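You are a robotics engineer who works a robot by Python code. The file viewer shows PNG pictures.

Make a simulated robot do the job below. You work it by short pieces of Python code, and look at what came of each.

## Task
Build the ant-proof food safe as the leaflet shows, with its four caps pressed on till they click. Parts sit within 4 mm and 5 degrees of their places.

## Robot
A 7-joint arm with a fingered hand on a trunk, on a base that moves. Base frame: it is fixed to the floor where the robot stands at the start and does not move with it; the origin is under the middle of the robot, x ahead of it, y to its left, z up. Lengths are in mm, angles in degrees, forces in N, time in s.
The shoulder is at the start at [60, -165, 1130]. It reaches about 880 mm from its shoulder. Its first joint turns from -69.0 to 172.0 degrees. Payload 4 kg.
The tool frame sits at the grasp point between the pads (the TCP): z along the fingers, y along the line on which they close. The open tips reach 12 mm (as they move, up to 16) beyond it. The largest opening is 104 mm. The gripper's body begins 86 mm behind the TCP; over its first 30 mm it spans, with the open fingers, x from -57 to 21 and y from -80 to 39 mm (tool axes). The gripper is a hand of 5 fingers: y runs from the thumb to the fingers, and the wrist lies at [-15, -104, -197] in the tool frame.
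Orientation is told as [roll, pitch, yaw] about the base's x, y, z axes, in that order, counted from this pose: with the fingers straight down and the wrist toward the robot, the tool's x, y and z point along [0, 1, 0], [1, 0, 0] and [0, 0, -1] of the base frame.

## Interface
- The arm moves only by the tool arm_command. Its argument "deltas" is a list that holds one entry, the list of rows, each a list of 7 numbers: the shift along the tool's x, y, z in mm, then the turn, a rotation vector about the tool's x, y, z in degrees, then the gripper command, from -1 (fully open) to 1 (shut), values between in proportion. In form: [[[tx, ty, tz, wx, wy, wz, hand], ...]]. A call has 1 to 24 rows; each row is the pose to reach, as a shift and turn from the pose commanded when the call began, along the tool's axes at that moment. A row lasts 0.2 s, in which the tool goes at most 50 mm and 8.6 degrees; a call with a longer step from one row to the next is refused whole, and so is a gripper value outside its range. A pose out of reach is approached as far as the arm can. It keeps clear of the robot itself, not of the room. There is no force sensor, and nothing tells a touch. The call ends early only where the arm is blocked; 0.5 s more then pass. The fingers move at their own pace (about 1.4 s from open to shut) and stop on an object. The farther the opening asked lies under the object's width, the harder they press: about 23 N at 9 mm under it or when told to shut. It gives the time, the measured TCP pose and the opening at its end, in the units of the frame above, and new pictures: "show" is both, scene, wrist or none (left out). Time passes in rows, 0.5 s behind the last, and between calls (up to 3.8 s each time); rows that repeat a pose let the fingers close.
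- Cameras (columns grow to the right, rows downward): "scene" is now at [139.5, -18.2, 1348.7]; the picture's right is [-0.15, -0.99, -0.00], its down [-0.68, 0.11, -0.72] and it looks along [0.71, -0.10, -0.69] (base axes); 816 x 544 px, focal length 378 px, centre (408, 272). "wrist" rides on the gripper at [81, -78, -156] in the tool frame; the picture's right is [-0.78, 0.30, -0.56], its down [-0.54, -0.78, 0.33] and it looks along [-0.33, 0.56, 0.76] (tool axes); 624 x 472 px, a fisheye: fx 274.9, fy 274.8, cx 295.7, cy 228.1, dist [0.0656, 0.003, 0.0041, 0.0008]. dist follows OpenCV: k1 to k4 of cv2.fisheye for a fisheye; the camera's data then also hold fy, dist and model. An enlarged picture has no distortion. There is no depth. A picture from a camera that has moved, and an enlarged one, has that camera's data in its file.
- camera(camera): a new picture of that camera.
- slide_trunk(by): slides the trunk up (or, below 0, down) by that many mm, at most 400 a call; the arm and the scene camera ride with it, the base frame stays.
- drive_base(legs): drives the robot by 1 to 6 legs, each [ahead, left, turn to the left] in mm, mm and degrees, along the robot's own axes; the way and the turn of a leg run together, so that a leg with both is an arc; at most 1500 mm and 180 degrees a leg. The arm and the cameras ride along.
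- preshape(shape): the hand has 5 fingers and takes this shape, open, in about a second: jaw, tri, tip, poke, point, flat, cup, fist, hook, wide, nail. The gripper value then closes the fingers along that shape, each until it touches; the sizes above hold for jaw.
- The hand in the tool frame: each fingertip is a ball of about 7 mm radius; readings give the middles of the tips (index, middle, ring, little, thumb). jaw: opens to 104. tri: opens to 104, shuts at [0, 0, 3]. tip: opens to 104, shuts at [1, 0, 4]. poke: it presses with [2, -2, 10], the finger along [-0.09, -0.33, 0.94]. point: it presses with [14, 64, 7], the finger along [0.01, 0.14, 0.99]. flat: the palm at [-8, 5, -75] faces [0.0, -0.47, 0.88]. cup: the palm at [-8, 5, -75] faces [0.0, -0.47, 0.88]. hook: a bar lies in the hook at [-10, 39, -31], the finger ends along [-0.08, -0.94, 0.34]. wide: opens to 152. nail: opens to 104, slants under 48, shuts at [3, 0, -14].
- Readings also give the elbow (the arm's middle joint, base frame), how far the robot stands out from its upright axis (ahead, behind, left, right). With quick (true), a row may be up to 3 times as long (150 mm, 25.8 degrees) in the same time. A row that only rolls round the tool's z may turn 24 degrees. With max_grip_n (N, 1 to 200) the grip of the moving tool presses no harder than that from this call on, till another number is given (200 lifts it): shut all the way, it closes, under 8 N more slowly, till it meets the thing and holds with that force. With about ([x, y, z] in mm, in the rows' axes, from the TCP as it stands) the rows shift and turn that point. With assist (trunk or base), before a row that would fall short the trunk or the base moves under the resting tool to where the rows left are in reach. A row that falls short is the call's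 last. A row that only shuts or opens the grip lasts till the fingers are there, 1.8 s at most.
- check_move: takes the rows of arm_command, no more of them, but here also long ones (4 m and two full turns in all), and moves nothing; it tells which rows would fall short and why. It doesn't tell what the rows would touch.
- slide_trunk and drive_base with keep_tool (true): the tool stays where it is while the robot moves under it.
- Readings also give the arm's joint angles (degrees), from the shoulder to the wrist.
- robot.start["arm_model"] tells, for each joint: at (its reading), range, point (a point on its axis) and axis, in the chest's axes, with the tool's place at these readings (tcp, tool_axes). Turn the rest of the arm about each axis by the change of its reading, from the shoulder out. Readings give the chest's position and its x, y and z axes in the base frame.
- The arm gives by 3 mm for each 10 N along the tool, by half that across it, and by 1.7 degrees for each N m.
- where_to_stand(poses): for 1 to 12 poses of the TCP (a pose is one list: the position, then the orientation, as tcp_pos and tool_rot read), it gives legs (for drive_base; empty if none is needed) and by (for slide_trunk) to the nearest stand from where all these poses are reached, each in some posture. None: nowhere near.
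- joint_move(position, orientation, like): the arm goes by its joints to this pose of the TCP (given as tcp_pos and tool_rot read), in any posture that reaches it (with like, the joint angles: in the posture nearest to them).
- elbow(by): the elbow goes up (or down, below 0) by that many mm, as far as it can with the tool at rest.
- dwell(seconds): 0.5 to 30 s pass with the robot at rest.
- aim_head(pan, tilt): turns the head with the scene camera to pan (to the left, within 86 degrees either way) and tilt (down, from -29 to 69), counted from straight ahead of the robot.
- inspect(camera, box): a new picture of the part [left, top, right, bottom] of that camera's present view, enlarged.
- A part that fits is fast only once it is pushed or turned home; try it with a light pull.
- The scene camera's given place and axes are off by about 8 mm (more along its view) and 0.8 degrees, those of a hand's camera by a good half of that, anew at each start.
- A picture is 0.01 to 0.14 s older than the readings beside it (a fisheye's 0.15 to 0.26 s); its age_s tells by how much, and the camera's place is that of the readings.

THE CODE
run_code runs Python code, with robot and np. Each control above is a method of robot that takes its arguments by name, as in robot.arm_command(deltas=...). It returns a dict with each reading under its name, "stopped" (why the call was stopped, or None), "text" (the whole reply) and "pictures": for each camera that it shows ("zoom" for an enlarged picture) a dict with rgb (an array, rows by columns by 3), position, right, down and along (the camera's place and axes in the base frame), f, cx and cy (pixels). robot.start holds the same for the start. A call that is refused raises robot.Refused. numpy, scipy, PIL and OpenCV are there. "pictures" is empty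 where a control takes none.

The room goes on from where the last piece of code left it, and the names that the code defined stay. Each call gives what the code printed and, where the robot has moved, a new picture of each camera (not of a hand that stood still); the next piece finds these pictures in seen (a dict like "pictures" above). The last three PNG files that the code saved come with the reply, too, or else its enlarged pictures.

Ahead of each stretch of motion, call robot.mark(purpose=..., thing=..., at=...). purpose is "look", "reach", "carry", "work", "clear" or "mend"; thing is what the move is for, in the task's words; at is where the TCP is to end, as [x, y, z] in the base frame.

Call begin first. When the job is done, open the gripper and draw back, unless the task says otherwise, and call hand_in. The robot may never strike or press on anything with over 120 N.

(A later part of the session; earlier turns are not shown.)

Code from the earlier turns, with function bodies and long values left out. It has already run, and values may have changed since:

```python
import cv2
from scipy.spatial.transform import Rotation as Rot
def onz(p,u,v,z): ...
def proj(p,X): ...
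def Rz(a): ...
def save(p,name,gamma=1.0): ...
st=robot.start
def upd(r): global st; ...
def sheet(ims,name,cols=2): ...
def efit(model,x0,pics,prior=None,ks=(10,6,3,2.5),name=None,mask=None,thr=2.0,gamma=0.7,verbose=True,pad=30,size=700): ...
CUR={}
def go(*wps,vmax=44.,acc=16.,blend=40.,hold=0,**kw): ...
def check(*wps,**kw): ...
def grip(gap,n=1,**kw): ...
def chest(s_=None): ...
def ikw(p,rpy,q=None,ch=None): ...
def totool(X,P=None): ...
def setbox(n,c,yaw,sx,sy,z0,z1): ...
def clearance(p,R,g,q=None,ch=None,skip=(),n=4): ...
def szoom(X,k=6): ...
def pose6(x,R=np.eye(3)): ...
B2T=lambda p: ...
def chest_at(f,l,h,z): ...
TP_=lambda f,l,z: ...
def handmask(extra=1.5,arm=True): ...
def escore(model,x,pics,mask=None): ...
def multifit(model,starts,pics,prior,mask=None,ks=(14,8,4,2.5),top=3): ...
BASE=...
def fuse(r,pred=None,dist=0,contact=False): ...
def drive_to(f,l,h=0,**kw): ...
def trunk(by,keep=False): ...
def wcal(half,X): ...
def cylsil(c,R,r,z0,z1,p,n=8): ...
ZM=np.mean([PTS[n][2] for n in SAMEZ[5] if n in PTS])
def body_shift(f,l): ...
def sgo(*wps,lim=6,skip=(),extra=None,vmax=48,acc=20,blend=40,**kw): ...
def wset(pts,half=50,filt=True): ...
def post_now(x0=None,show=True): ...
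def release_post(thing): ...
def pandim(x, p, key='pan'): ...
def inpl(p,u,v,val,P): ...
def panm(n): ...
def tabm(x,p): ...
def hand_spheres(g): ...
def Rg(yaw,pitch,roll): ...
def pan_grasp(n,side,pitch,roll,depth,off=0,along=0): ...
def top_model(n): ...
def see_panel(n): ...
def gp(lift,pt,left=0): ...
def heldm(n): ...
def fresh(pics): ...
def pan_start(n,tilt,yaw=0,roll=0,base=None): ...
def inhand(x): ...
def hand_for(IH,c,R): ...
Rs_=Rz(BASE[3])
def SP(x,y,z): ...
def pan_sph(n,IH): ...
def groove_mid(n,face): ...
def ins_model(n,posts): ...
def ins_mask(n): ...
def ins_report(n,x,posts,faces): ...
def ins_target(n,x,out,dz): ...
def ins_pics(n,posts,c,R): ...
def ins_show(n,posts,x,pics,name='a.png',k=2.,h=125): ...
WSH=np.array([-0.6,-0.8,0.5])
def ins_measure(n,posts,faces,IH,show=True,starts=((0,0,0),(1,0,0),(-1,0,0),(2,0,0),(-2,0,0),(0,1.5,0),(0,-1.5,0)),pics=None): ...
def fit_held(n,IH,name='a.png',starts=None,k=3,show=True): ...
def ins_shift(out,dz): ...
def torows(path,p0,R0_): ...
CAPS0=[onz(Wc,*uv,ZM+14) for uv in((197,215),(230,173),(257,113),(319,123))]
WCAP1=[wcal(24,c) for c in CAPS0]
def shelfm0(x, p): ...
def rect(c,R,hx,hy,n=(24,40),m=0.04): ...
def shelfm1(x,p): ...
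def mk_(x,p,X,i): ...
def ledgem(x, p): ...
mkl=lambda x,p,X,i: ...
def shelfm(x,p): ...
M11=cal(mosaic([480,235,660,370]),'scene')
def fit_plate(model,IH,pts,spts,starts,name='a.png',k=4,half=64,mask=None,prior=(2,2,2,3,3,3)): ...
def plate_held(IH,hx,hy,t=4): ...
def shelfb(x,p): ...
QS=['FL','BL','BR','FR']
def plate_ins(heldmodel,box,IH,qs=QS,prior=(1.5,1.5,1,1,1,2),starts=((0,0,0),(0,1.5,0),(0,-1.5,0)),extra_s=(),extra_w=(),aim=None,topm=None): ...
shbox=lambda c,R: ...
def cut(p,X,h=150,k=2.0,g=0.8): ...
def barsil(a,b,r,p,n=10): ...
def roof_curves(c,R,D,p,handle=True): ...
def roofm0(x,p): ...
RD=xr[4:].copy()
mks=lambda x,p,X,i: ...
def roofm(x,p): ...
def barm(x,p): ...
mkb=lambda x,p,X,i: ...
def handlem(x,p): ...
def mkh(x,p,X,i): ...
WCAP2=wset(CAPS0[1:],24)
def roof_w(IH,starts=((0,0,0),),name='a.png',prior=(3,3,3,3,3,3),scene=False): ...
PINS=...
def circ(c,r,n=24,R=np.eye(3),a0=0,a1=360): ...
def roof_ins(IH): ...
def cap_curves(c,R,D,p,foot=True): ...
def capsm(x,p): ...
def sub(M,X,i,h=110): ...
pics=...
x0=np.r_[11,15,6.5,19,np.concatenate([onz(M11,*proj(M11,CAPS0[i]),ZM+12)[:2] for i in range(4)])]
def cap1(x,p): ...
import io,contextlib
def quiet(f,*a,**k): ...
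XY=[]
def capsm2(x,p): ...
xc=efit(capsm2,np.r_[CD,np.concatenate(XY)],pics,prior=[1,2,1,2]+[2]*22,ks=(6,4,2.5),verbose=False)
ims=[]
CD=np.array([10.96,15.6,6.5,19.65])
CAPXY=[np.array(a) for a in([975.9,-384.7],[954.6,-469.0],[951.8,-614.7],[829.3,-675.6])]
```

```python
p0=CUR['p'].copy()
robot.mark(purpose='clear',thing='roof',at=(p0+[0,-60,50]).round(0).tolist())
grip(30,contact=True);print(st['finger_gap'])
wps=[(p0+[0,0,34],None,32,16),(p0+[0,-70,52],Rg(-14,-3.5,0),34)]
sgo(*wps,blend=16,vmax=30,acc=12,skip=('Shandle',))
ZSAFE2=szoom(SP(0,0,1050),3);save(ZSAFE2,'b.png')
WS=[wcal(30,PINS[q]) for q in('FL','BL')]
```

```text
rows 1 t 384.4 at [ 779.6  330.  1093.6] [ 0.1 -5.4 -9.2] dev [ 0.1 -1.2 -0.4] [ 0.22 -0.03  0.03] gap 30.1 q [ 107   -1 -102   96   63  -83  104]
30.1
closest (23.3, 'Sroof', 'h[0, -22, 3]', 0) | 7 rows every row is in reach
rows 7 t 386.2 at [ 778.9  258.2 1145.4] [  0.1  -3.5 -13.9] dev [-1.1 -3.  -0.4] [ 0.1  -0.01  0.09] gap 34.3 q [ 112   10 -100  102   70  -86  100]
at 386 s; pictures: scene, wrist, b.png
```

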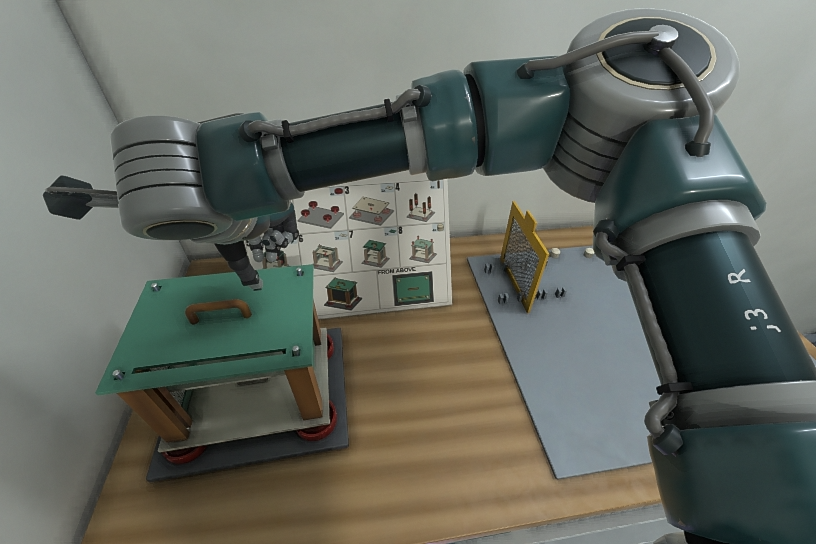

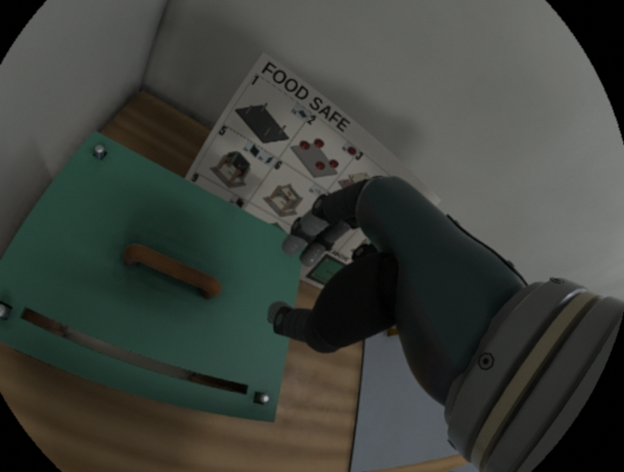

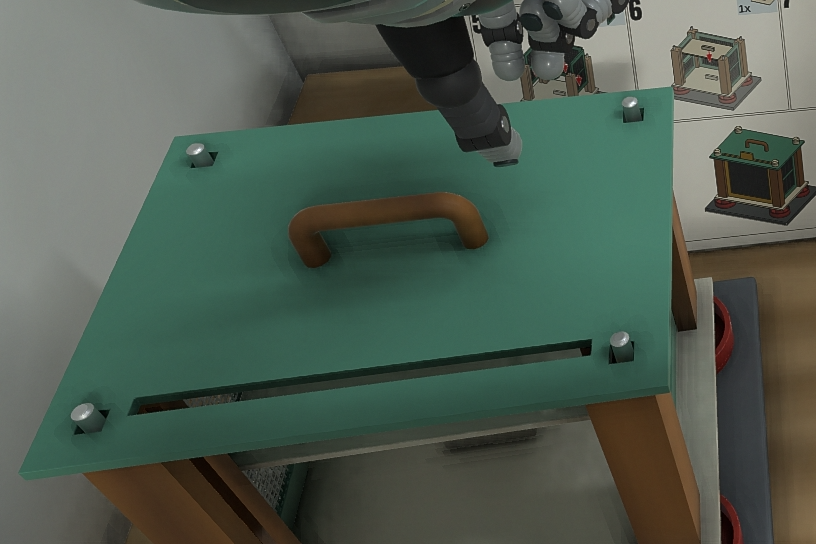

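```python
def pin_curves(c,p,z0=-8.5):
    v=p['position']-c;a=np.degrees(np.arctan2(v[1],v[0]))
    return cylsil(c,np.eye(3),4,z0,-2,p,n=6)+[circ(c-[0,0,1.4],4,20)]
def roofpins(x,p):
    L=roof_curves(np.r_[x[:3]],Rz(x[3]),RD,p)
    for i in range(4):L+=pin_curves(np.r_[x[5+2*i:7+2*i],x[4]],p)
    return [l+x[-3:] for l in L] if p.get('isw') else L
sp=[szoom(PINS[q],6) for q in QS];wp=wset([PINS[q] for q in('FL','BL','FR')],30)+wset([SP(0,0,1080)],60)
for p in wp:p['isw']=True
hm=handmask(2)
x=efit(roofpins,np.r_[SP(0.3,0,1066.3),-6.1,1077,np.concatenate([PINS[q][:2] for q in QS]),WSH],sp+wp,prior=[2,2,.4,1,2]+[1.5]*8+[1.5]*3,mask=hm,ks=(12,7,4,2.5))
print(((x[:3]-SP(0,0,0))@Rs_).round(2))
for i,q in enumerate(QS):print(q,((np.r_[x[5+2*i:7+2*i],x[4]]-PINS[q])@Rs_).round(2))
ims=[]
for p,q in list(zip(sp,QS))+list(zip(wp,('FL','BL','FR'))):
    u,v=proj(p,PINS[q]);h=60 if not p.get('isw') else 130;k=150/h;M=np.array([[k,0,k*(h-u)],[0,k,k*(h-v)]]);im=cv2.warpAffine((255*(p['rgb']/255.)**0.7).astype(np.uint8),M,(300,300),flags=cv2.INTER_CUBIC)
    for a in proj(p,np.concatenate(roofpins(x,p))):
        a=M@np.r_[a,1]
        if np.abs(a).max()<999:cv2.circle(im,(int(round(a[0])),int(round(a[1]))),1,(255,0,0),-1)
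    ims.append(im)
sheet(ims,'a.png',cols=4);XRP=x
```

```text
fit [ 778.46  328.96 1067.02   -6.06 1077.05  714.14  440.39  862.84  425.99  843.18  217.16  693.92  231.69    0.27   -0.54    0.8 ] sd [0.14 0.08 0.14 0.02 0.22 0.15 0.12 0.22 0.12 0.34 0.14 0.14 0.09 0.14 0.08 0.15] n [101, 117, 97, 130, 53, 64, 72, 41] med 0.45 in 0.89
[  -0.02    0.1  1067.02]
FL [-0.64 -0.66  0.05]
BL [-1.05 -0.67  0.05]
BR [-0.87 -0.42  0.05]
FR [-0.63 -0.19  0.05]
at 386 s; pictures: a.png
```

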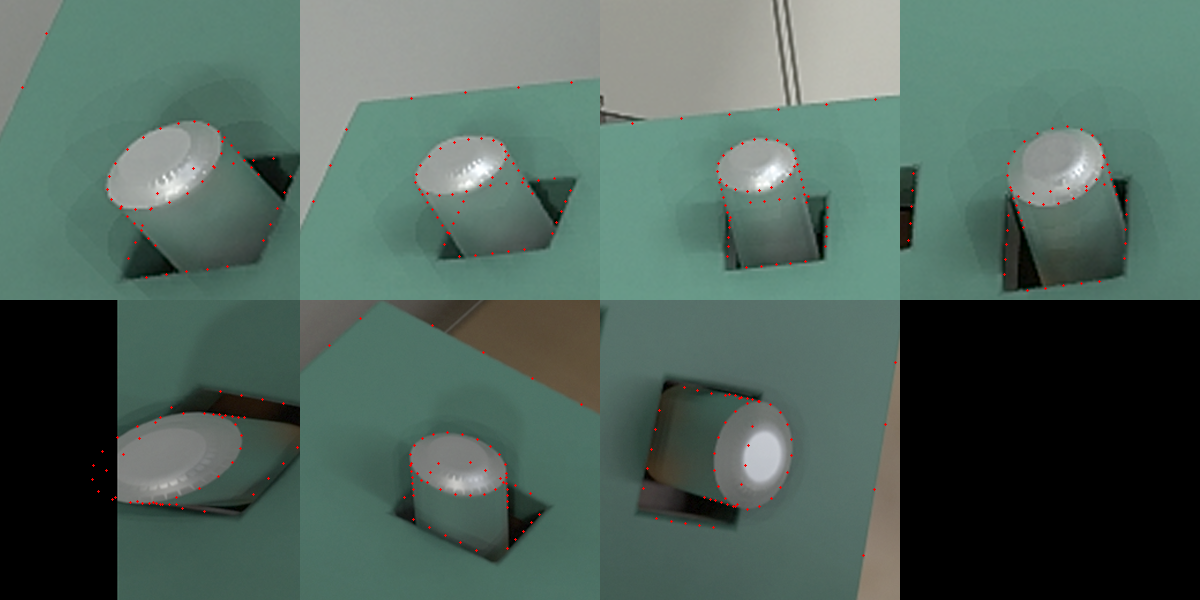

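```python
for i,q in enumerate(QS):PINS[q]=np.r_[XRP[5+2*i:7+2*i],1077.]
ZR=1066.8
robot.mark(purpose='reach',thing='cap',at=[*CAPXY[2].round(0).tolist(),875])
print(st.get('how far the robot stands out'),[k for k in st if 'ahead' in k or 'out' in k])
drive_to(221,-215)
print(clearance(CUR['p']-[0,0,105],CUR['R'],34,q=st['joint angles'],ch=(chest()[0]-[0,0,105],chest()[1])))
trunk(-105)
```

```text
None ["joints allow a turn about the tool's z of", 'stands out']
t 389.5 base [ 223.5 -211.4] -0.2 tcp [ 727.9 -184.4 1145.8] [744.8 -95.5] [ -0.04  -3.47 -13.78] gap 34.3 None
[(57.0, 'door', 'h[-9, 40, -7]'), (112.6, 'tab', 'h[-9, 50, -34]'), (219.9, 'leaflet', 'h[9, 33, -7]'), (238.3, 'leaffoot', 'h[9, 23, 4]')]
trunk [199.1, -237.6, 1154.3] [ 727.6 -185.9 1040.8] None
at 391 s; pictures: scene, wrist
```

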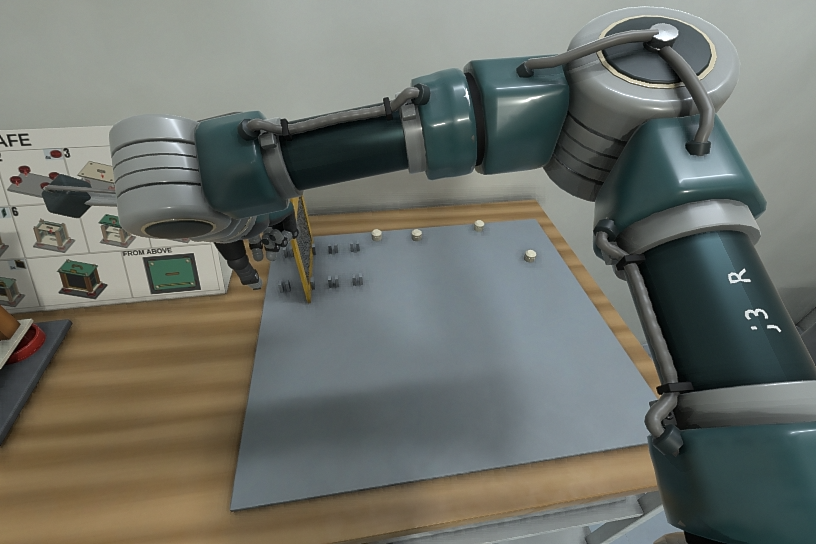

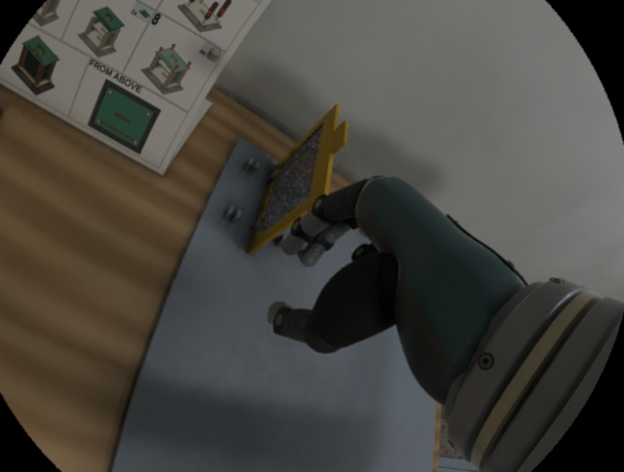

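```python
def see_cap(i,cams='sw',name='a.png',spread=2):
    hm=handmask(1.5);c=np.r_[CAPXY[i],ZM+10];out=[];ims=[]
    for k in cams:
        z=szoom(c,6) if k=='s' else wcal(26,c)
        x=quiet(multifit,cap1,[CAPXY[i]+[dx,dy] for dx in(-spread,0,spread) for dy in(-spread,0,spread)],[z],[4,4],hm,ks=(8,4,2.5));out.append(x)
        print(i,k,x.round(2),(x-CAPXY[i]).round(2),round(float(escore(cap1,x,[z],hm)),2))
        h=60 if k=='s' else 220;u,v=proj(z,c);s=200/h;M=np.array([[s,0,s*(h-u)],[0,s,s*(h-v)]]);im=cv2.warpAffine((255*(z['rgb']/255.)**0.7).astype(np.uint8),M,(400,400),flags=cv2.INTER_CUBIC)
        X=np.concatenate(cap1(x,z))
        for a in proj(z,X[hm(x,z,X,0)]):a=M@np.r_[a,1];cv2.circle(im,(int(round(a[0])),int(round(a[1]))),1,(255,0,0),-1)
        ims.append(im)
    if name:sheet(ims,name)
    return out
for i in range(4):CAPXY[i]=(CAPXY[i]+see_cap(i,'s',None)[0])/2
def cap_grasp(xy,yaw,pitch=-3.5,h=12.):
    R=Rg(yaw,pitch,0);return np.r_[xy,ZM+0.4+h]-R@[0,1.0,3.4],R
G,RG=cap_grasp(CAPXY[2],-24)
wps=[(TP_(790,-270,1015),Rg(-18,-3.5,0),34),(G+[-25,10,75],RG,34),(G+[0,0,30],RG,34,22)]
check(*wps,(G,RG,34),blend=40)
sgo(*wps,blend=45,vmax=46,acc=16,hold=3,lim=15)
xs,xw=see_cap(2)
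```

```text
0 s [ 974.37 -385.01] [-1.53 -0.31] 4.29
1 s [ 952.85 -468.98] [-1.75  0.02] 4.27
2 s [ 950.15 -614.58] [-1.65  0.12] 4.3
3 s [ 827.8 -675.2] [-1.5  0.4] 4.28
17 rows: every row is in reach
fingertips at the last pose, as now bent (base frame): [[976.0, -615.0, 872.0], [969.0, -631.0, 872.0], [930.0, -632.0, 929.0], [924.0, -642.0, 936.0], [927.0, -604.0, 870.0]]
closest (49.4, 'door', 'h[9, 33, -7]', 1) | 16 rows every row is in reach
rows 19 t 395.8 at [ 948.5 -614.3  904.9] [  0.2  -3.3 -24. ] dev [-1.4 -0.2 -0.5] [ 0.29  0.11 -0.02] gap 34.4 q [  90   30 -105   46   74  -47   44]
2 s [ 950.14 -614.7 ] [-0.83 -0.06] 4.16
2 w [ 951.35 -614.89] [ 0.37 -0.25] 2.52
at 396 s; pictures: scene, wrist, a.png
```

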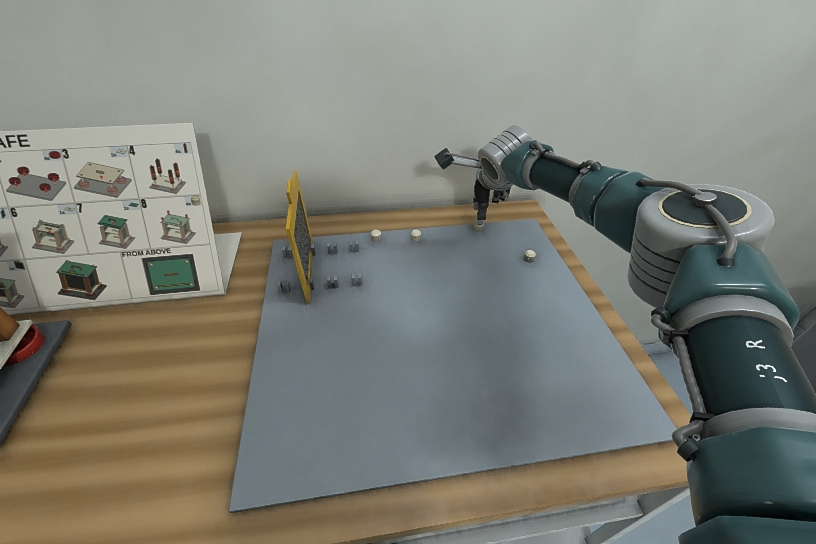

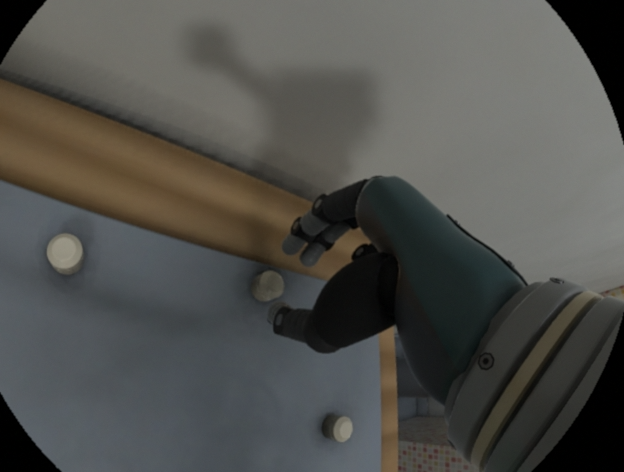

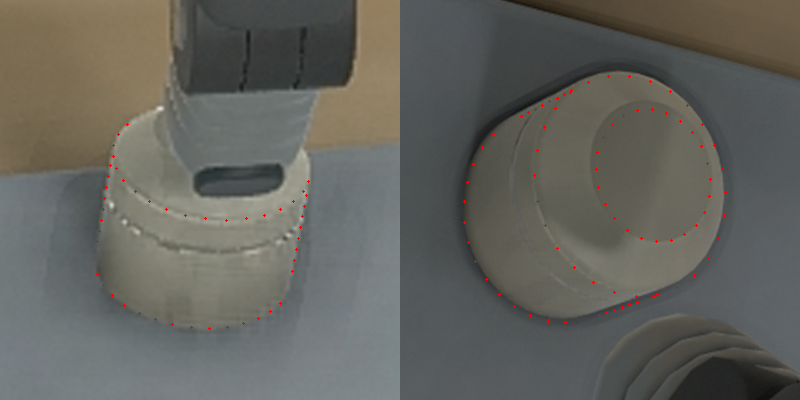

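```python
G,RG=cap_grasp((xs+xw)/2,-24)
go((G,RG,32),vmax=12,acc=7,hold=1)
grip(0,max_grip_n=20,contact=True)
print(st['fingertips'])
def capm(x,p):
    c,R=pose6(np.r_[x[:5],0]);return cap_curves(c,R,CD,p)
def cap_inhand(x):
    c,R=pose6(np.r_[x[:5],0]);return CUR['R'].T@(c-CUR['p']),CUR['R'].T@R[:,2]
def cap_pred(IC):
    c=CUR['p']+CUR['R']@IC[0];a=CUR['R']@IC[1];w=np.cross([0,0,1],a);w=w/max(np.linalg.norm(w),1e-9)*np.degrees(np.arccos(np.clip(a[2],-1,1)));return np.r_[c,w[:2]]
def ovl(z,X,ctr,h,size=420,g=0.7,col=(255,0,0),X2=None):
    u,v=proj(z,ctr);s=size/2/h;M=np.array([[s,0,s*(h-u)],[0,s,s*(h-v)]]);im=cv2.warpAffine((255*(z['rgb']/255.)**g).astype(np.uint8),M,(size,size),flags=cv2.INTER_CUBIC)
    for Y,cl in((X,col),(X2,(0,255,255))):
        if Y is not None and len(Y):
            for a in proj(z,Y):
                a=M@np.r_[a,1]
                if np.abs(a).max()<2000:cv2.circle(im,(int(round(a[0])),int(round(a[1]))),1,cl,-1)
    return im
x0=np.r_[(xs+xw)/2,ZM+0.4,0,0]
z=wcal(26,x0[:3]+[0,0,10]);zs=szoom(G,6);hm=handmask(0.5)
xc=multifit(capm,[x0+[a,b,0,0,0] for a in(-1,0,1) for b in(-1,0,1)],[z],[2,2,1,2,2],hm,ks=(12,6,3))
IC=cap_inhand(xc);print(IC)
X=np.concatenate(capm(xc,z));sheet([ovl(z,X[hm(xc,z,X,0)],xc[:3]+[0,0,10],300,600),ovl(zs,None,G,100,600)],'a.png')
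```

```text
rows 5 t 396.8 at [ 950.6 -614.1  874.9] [ -0.   -3.6 -23.9] dev [ 1.8  0.4 -0.9] [-0.17 -0.18  0.09] gap 32.9 q [  87   29 -105   43   72  -44   45]
rows 1 t 398.5 at [ 950.6 -614.1  874.9] [ -0.   -3.6 -23.9] dev [0.9 0.3 0. ] [-0.09 -0.11  0.05] gap 13.0 q [  87   29 -105   43   72  -44   45]
[[8.3, 5.4, 2.0], [-9.6, 16.5, 3.4], [-25.4, -6.8, -61.9], [-35.3, -7.9, -66.7], [0.7, -12.6, 2.4]]
[np.float64(3.27), np.float64(3.09), np.float64(3.07), np.float64(2.79), np.float64(2.75), np.float64(2.53), np.float64(2.38), np.float64(2.21)]
fit [ 950.7  -615.91  860.68   -1.05    0.77] sd [0.37 0.46 0.68 0.42 0.74] n [28] med 0.43 in 0.82
(array([-1.592, -0.046, 14.245]), array([ 0.021,  0.068, -0.997]))
at 399 s; pictures: scene, wrist, a.png
```

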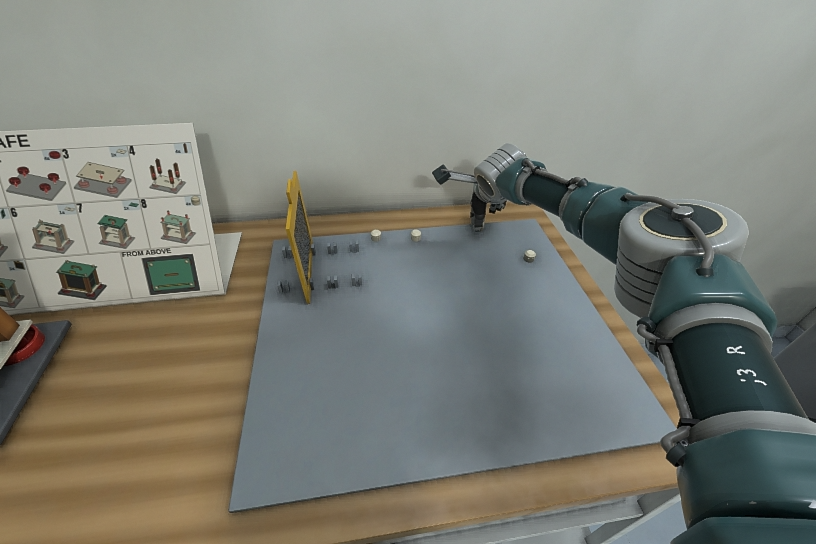

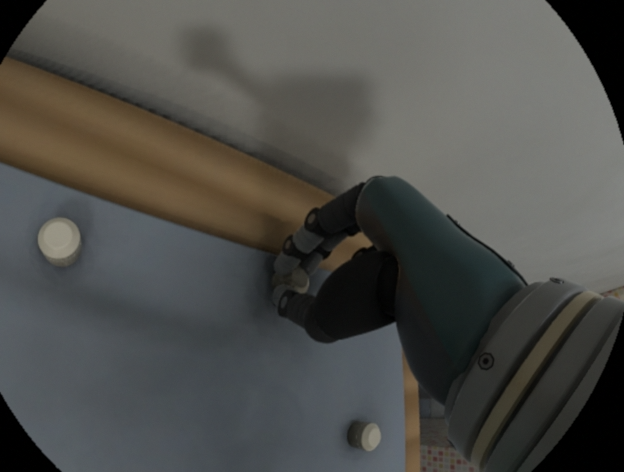

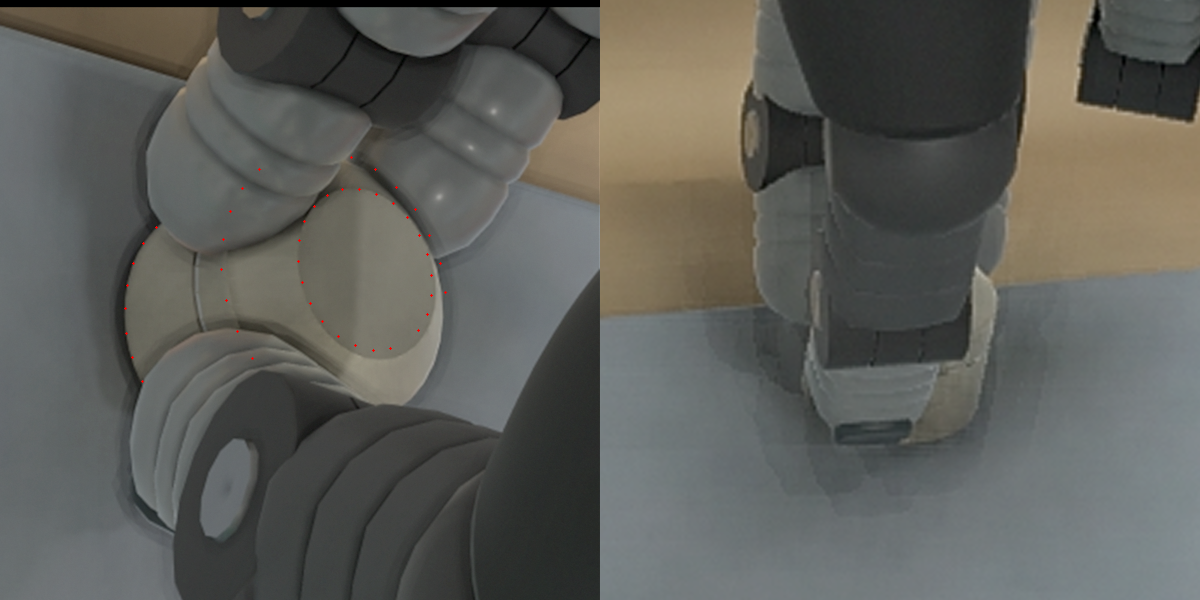

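```python
ft=np.array(st['fingertips']);print(ft, st['finger_gap'])
z=wcal(34,G+[0,0,0]);ims=[]
def ballsil(c,r,p,n=36):
    v=p['position']-c;v/=np.linalg.norm(v);a=np.cross(v,[0,0,1]);a/=np.linalg.norm(a);b=np.cross(v,a);t=np.linspace(0,2*np.pi,n);return c+r*(np.outer(np.cos(t),a)+np.outer(np.sin(t),b))
for zz,h in((z,300),(zs,90)):
    B=np.concatenate([ballsil(CUR['p']+CUR['R']@ft[i],7,zz) for i in(0,1,4)])
    ims.append(ovl(zz,np.concatenate(capm(xc,zz)),G,h,760,X2=B))
sheet(ims,'a.png')
```

```text
[[  8.3   5.4   2. ]
 [ -9.6  16.5   3.4]
 [-25.4  -6.8 -61.9]
 [-35.3  -7.9 -66.7]
 [  0.7 -12.6   2.4]] 13.0
at 399 s; pictures: a.png
```

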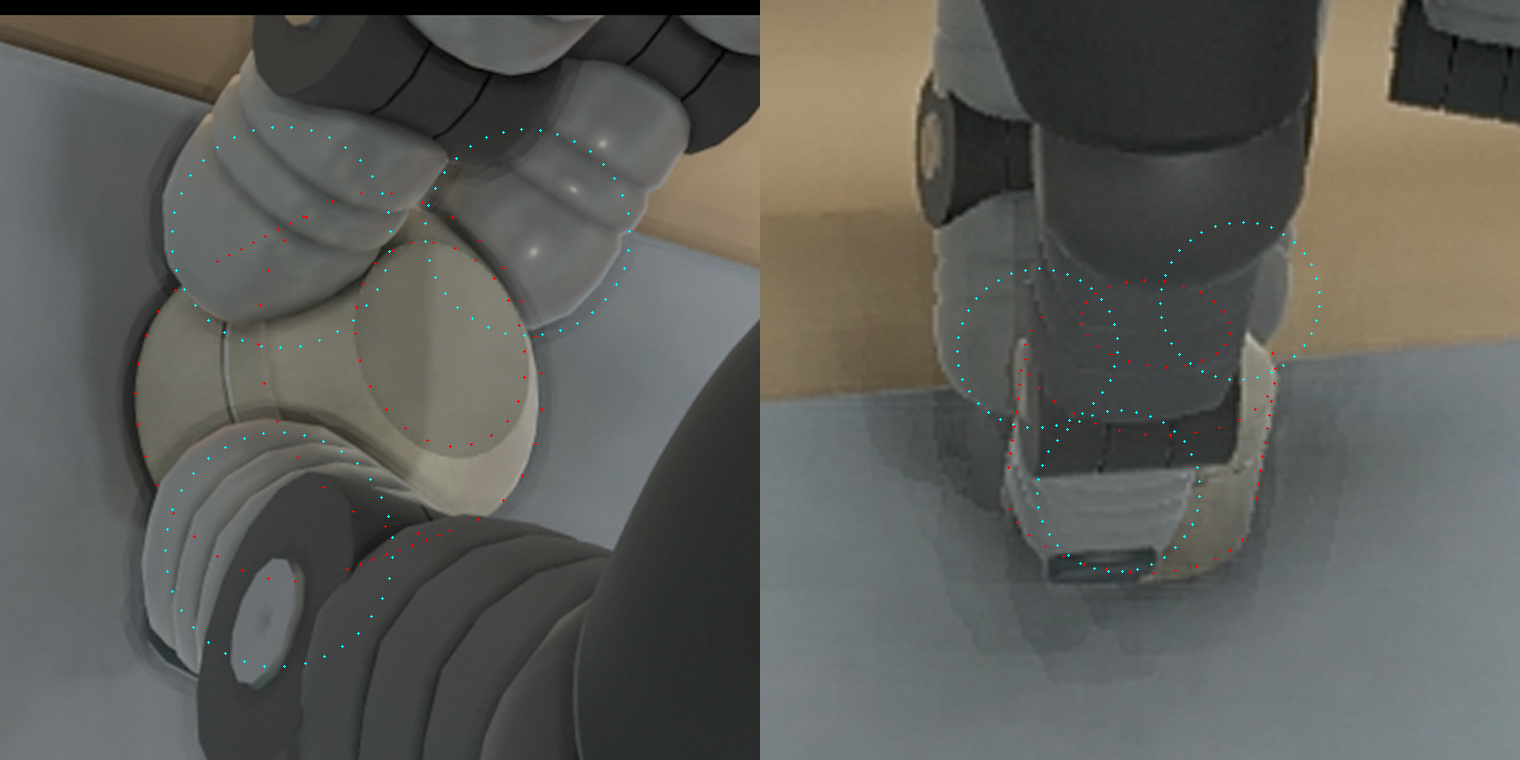

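```python
robot.mark(purpose='mend',thing='cap',at=G.round(0).tolist())
grip(32,contact=True)
go((CUR['p']+[0,0,22],None,34),vmax=14,acc=9)
r=upd(robot.preshape(shape='tip'));CUR['gap']=104;fuse(r,(CUR['p'],CUR['R']),0)
print(r['text'][:600]); print(st['fingertips'])
xs,xw=see_cap(2,spread=3)
```

```text
rows 1 t 400.1 at [ 950.6 -614.1  874.9] [ -0.   -3.6 -23.9] dev [1.  0.3 0. ] [-0.09 -0.11  0.05] gap 33.0 q [  87   29 -105   43   72  -44   45]
rows 3 t 401.1 at [ 950.2 -614.2  896.9] [ -0.1  -3.7 -24. ] dev [-0.9 -0.3 -0.1] [-0.13 -0.07 -0.05] gap 34.7 q [  90   30 -107   45   74  -45   45]
time: 402.0
tcp_pos: [950.5, -614.1, 895.6]
tool_rot: [-0.3, -3.8, -23.9]
finger_gap: 100.0
shape: tip
fingertips: [[1.2, 54.4, 4.1], [-9.1, -4.0, -42.8], [-25.2, -7.0, -55.2], [-35.7, -9.1, -62.0], [0.1, -58.9, 2.5]]
joint angles: [90.2, 29.9, -107.0, 45.1, 73.7, -45.2, 45.1]
elbow: [518.9, -597.9, 1150.5]
trunk travel left (down, up): [-651.0, 259.0]
robot x, y, heading: [196.4, -236.9, -7.1]
stands out: [857.0, 240.0, 240.0, 391.0]
chest position: [200.4, -240.4, 1156.2]
chest axes: [[0.9927, -0.1202, -0.0036], [0.1202, 0.9927, 0.0027], [0.0033, -0.0031, 1.0]]
head pan, tilt: [-8.5, 43.7]
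[[1.2, 54.4, 4.1], [-9.1, -4.0, -42.8], [-25.2, -7.0, -55.2], [-35.7, -9.1, -62.0], [0.1, -58.9, 2.5]]
2 s [ 950.02 -616.03] [-0.96 -1.39] 4.26
2 w [ 951.31 -615.36] [ 0.34 -0.72] 2.39
at 402 s; pictures: scene, wrist, a.png
```

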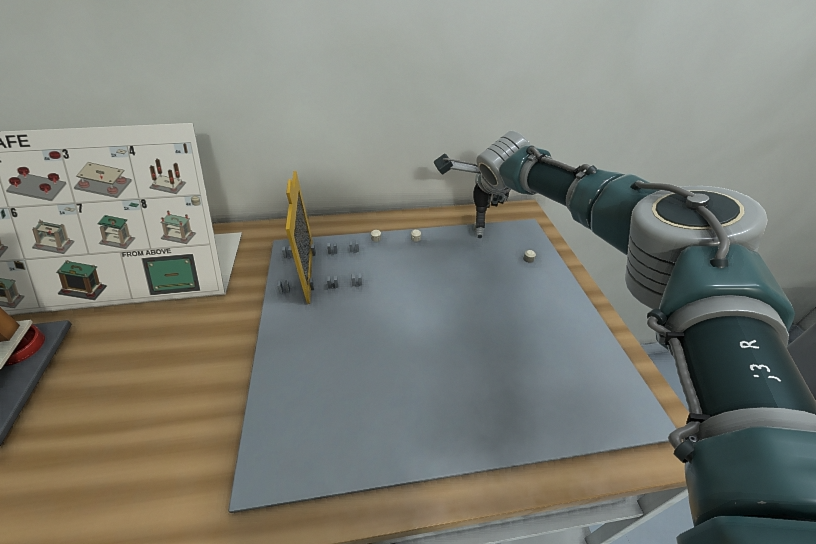

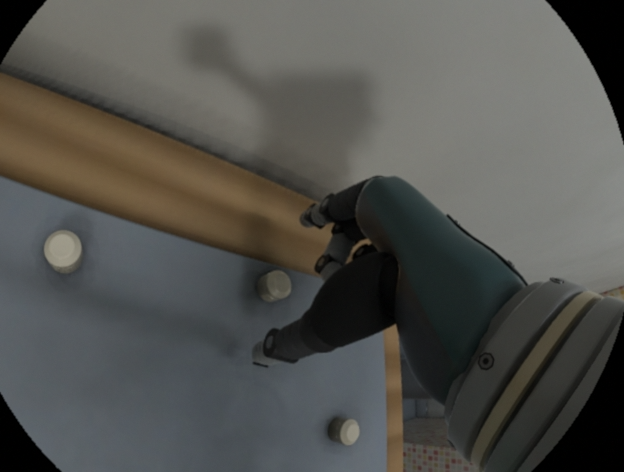

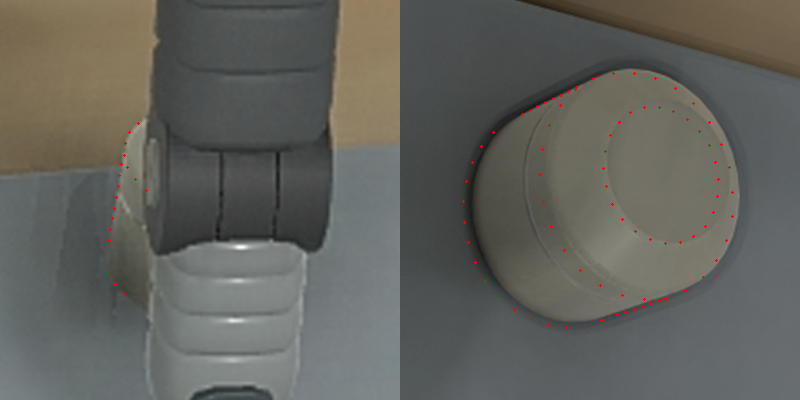

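```python
from scipy.spatial import ConvexHull
def cap_curves(c,R,D,p,foot=True):
    r,h1,r2,h2=D;v=R.T@(p['position']-c);Lh=np.hypot(v[0],v[1]);a=np.degrees(np.arctan2(v[1],v[0]));b=np.degrees(np.arccos(min(r/Lh,1)))
    if 'capvis' not in p:
        # far arc of the shoulder is on the outline as long as the cone does not hide it
        k=(r-r2)/(h2-h1);apex=h1+r/k;s=k*(apex-v[2])/Lh
        p['capvis']=None if s<=-1 else float(np.degrees(np.arccos(np.clip(s,-1,1))))
    L=cylsil(c,R,r,1.5,h1-1.0,p,n=8)+[circ(c+R@[0,0,h2],r2,30,R)]
    e=p['capvis']
    if e is None or e>175:L.append(circ(c+R@[0,0,h1],r,20,R,a+b+3,a+360-b))
    elif e-b>14:L+=[circ(c+R@[0,0,h1],r,8,R,a+b+2,a+e),circ(c+R@[0,0,h1],r,8,R,a-e+4,a-b)]
    if foot:L.append(circ(c+R@[0,0,0.7],r-0.1,20,R,a-b+4,a+b))
    return L
xs,xw=see_cap(2,spread=2)
xw=see_cap(2,'w','b.png',spread=1)[0]
z=wcal(26,np.r_[xw,ZM+10]);hm=handmask(0.5)
x3=multifit(lambda x,p:cap_curves(np.array(x),np.eye(3),CD,p),[[*(xw+d),ZM+0.4] for d in([0,0],[.7,-.7],[0,-1],[1,0])],[z],[2,2,1.5],hm,ks=(10,6,3))
print(totool(x3))
```

```text
2 s [ 949.82 -616.  ] [-1.15 -1.35] 4.2
2 w [ 951.36 -615.42] [ 0.39 -0.78] 2.71
2 w [ 951.82 -616.2 ] [ 0.84 -1.56] 3.69
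[np.float64(3.73), np.float64(3.73), np.float64(3.73), np.float64(3.73)]
fit [ 951.97 -616.55  859.43] sd [0.1  0.23 0.36] n [58] med 0.24 in 0.98
[-1.261  0.287 37.49 ]
at 402 s; pictures: a.png, b.png
```

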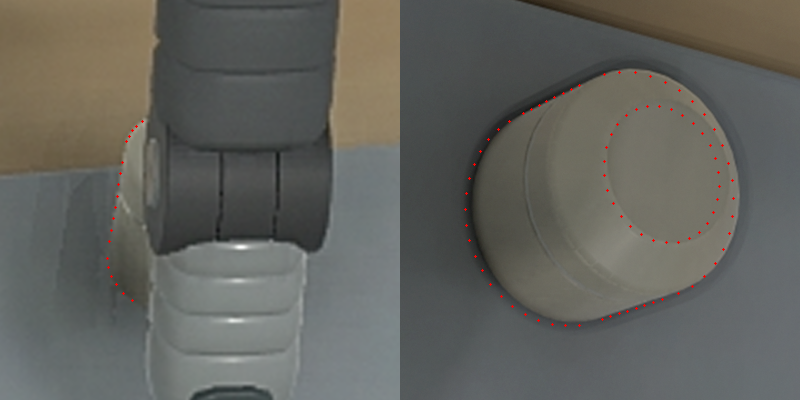

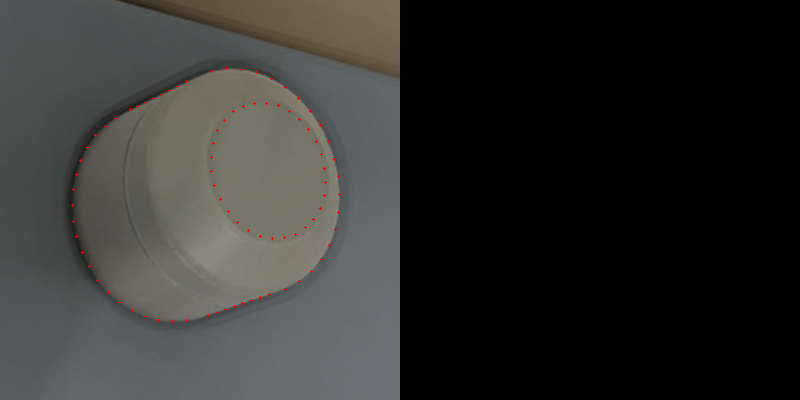

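```python
CAPT=np.array([2.0,-0.6,15.2])
RG=Rg(-24,-3,0);G=np.r_[xw,ZM+0.4]-RG@CAPT;print(G-CUR['p'])
CUR['gap']=32
go((G+[0,0,13],RG,32,2.6),(G,RG,32,8),acc=5,blend=3,hold=1)
print(st['fingertips'])
grip(0,max_grip_n=14,contact=True)
print(st['fingertips'])
def tipmask(extra=0.8):
    """occlusion by the index finger and the thumb in the tip pinch, wrist or scene camera"""
    ft=np.array(st['fingertips']);a=ft[0]+[1.3,0,0];b=ft[4]+[1.3,0,0]
    S=[(*(a+t*np.array([0,10,-11])),7+t*0.8) for t in np.linspace(0,1,5)]+[(*(a+[0,10,-11]+t*np.array([4,14,-27])),8.2) for t in np.linspace(0,1,7)]
    S+=[(*(b+t*np.array([0,-16,-22])),8+t*2.5) for t in np.linspace(0,1,8)]
    S=np.array(S);Cn=CUR['p']+S[:,:3]@CUR['R'].T;rr=S[:,3]+extra;hm=handmask(1)
    def m(x,p,X,ip):
        o=p['position'];D=X-o;L=np.linalg.norm(D,axis=1);D/=L[:,None];t=D@(Cn-o).T;dd=np.sqrt(np.maximum(((Cn-o)**2).sum(1)[None]-t**2,0))
        tin=t-np.sqrt(np.maximum(rr[None]**2-dd**2,0))
        return ~((dd<rr[None])&(tin<L[:,None]+1)).any(1)
    return m
def fit_cap(IC,name='a.png',prior=(1.5,1.5,1,4,4)):
    x0=cap_pred(IC);z=wcal(24,x0[:3]+[0,0,10]);tm=tipmask()
    xc=multifit(capm,[x0+[a,b,0,0,0] for a in(-1,0,1) for b in(-1,0,1)],[z],prior,tm,ks=(12,6,3))
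    J=cap_inhand(xc);print('cap in tool',J[0].round(2),J[1].round(3),'world tilt',xc[3:].round(1))
    if name:X=np.concatenate(capm(xc,z));sheet([ovl(z,X[tm(xc,z,X,0)],xc[:3]+[0,0,10],300,600),ovl(szoom(xc[:3],6),X,xc[:3]+[0,0,10],100,600)],name)
    return xc,J
xc,IC=fit_cap((CAPT,RG.T@[0,0,1]))
```

```text
[  0.799  -3.71  -21.59 ]
rows 8 t 404.0 at [ 951.2 -617.9  875. ] [ -0.  -3. -24.] dev [ 1.1  0.3 -0.8] [-0.1  -0.04  0.09] gap 29.0 q [  87   28 -106   41   75  -44   42]
[[0.0, 22.2, 4.4], [-9.2, -3.7, -47.4], [-25.2, -7.0, -55.2], [-36.6, -8.7, -62.6], [-0.3, -24.1, 2.8]]
rows 1 t 405.3 at [ 951.2 -617.9  875. ] [ -0.  -3. -24.] dev [ 0.9 -0.1 -0.4] [-0.06 -0.04  0.03] gap 15.1 q [  87   28 -106   41   75  -44   42]
[[0.6, 14.4, 3.4], [-9.9, -3.5, -52.3], [-25.5, -7.1, -60.1], [-36.6, -6.8, -65.9], [-0.2, -17.5, 3.9]]
[np.float64(2.93), np.float64(2.84), np.float64(2.62), np.float64(2.38), np.float64(2.28), np.float64(2.26), np.float64(2.1), np.float64(2.0)]
fit [ 950.83 -616.44  860.08   -0.27   -1.4 ] sd [0.25 0.41 0.56 0.66 0.74] n [39] med 0.77 in 0.74
cap in tool [ 1.18 -1.67 14.86] [-0.006  0.029 -1.   ] world tilt [-0.3 -1.4]
at 405 s; pictures: scene, wrist, a.png
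```

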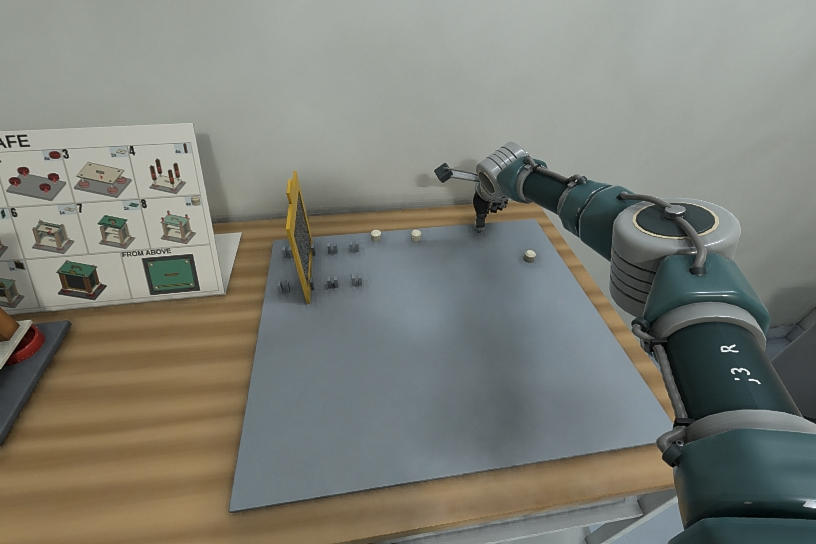

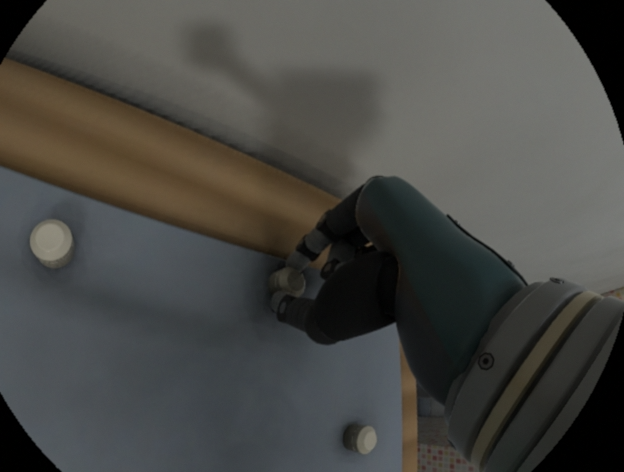

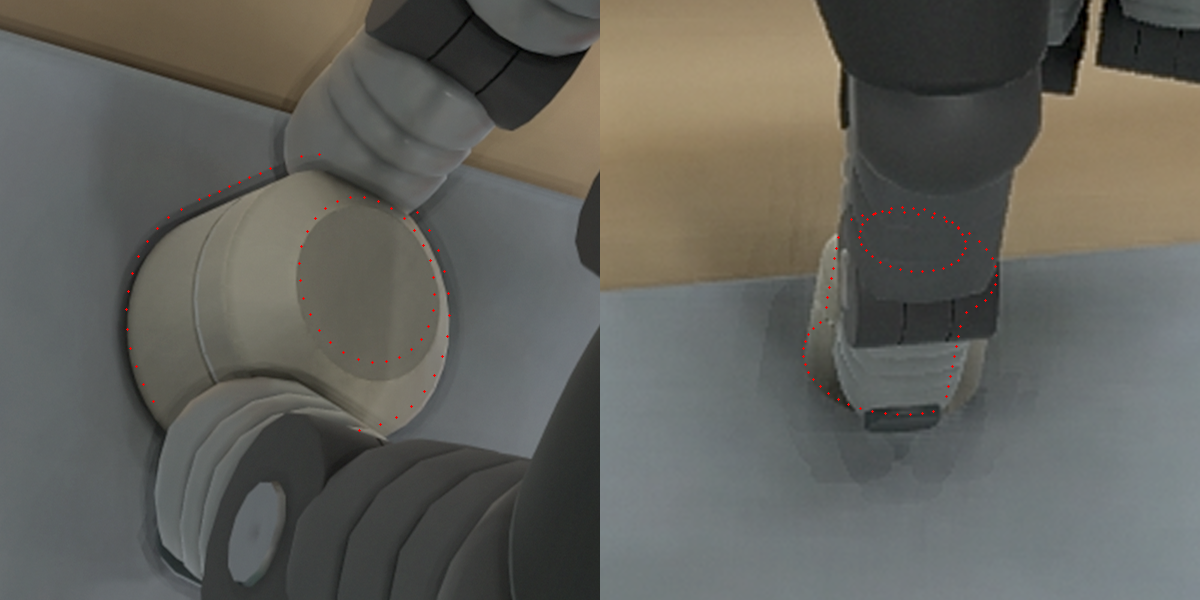

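```python
def fit_cap(IC,name='a.png',prior=(1.5,1.5,1,4,4),grid=(-1.6,-0.8,0,0.8,1.6)):
    x0=cap_pred(IC);z=wcal(24,x0[:3]+[0,0,10]);tm=tipmask()
    xc=quiet(multifit,capm,[x0+[a,b,0,0,0] for a in grid for b in grid],[z],prior,tm,ks=(8,5,3))
    J=cap_inhand(xc);print('cap in tool',J[0].round(2),J[1].round(3),'world tilt',xc[3:].round(1),'score',round(float(escore(capm,xc,[z],tm)),2))
    if name:X=np.concatenate(capm(xc,z));zs=szoom(xc[:3],6);sheet([ovl(z,X[tm(xc,z,X,0)],xc[:3]+[0,0,10],300,500),ovl(zs,np.concatenate(capm(xc,zs)),xc[:3]+[0,0,10],120,500)],name)
    return xc,J
xc,IC=fit_cap((CAPT+[0,-1.5,0],RG.T@[0,0,1]),None,prior=(1.5,1.5,.3,.5,.5))
def cap_over(IC,pin,dz,yaw):
    R=Rg(yaw,-3,0);a=R@IC[1];w=np.cross(a,[0,0,1]);R=Rot.from_rotvec(w).as_matrix()@R
    return np.array(pin)+[0,0,dz]-R@IC[0],R
pH,RH=cap_over(IC,PINS['BR'],30,23);STAND=(221,25);pre=pH+body_shift(*STAND);print(B2T(pre),pre[2])
p0=CUR['p'].copy()
wps=[(p0+[-3,0,35],None,0,20),(TP_(930,-400,1040),Rg(-14,-3,0),0),(TP_(840,-200,1125),Rg(2,-3,0),0),(pre,RH,0)]
robot.mark(purpose='carry',thing='cap',at=(pH-[0,0,40]).round(0).tolist())
sgo(*wps,vmax=46,acc=14,blend=60,lim=20)
xc,IC2=fit_cap(IC)
```

```text
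cap in tool [ 0.41 -2.72 15.26] [ 0.007  0.045 -0.999] world tilt [-0.6 -0.3] score 3.38
[815.433  81.001] 1122.3602983861042
closest (74.6, 'wallB', 'h[-9, 46, -34]', 0) | 21 rows every row is in reach
rows 21 t 410.0 at [ 821.   -15.4 1121.5] [ 0.3 -2.2 22.9] dev [ 1.7  2.3 -0.8] [-0.21  0.29 -0.09] gap 14.2 q [111 -14 -92  52  86 -66  42]
cap in tool [ 0.8  -2.74 15.33] [-0.048  0.104 -0.993] world tilt [1.4 4.6] score 3.76
at 410 s; pictures: scene, wrist, a.png
```

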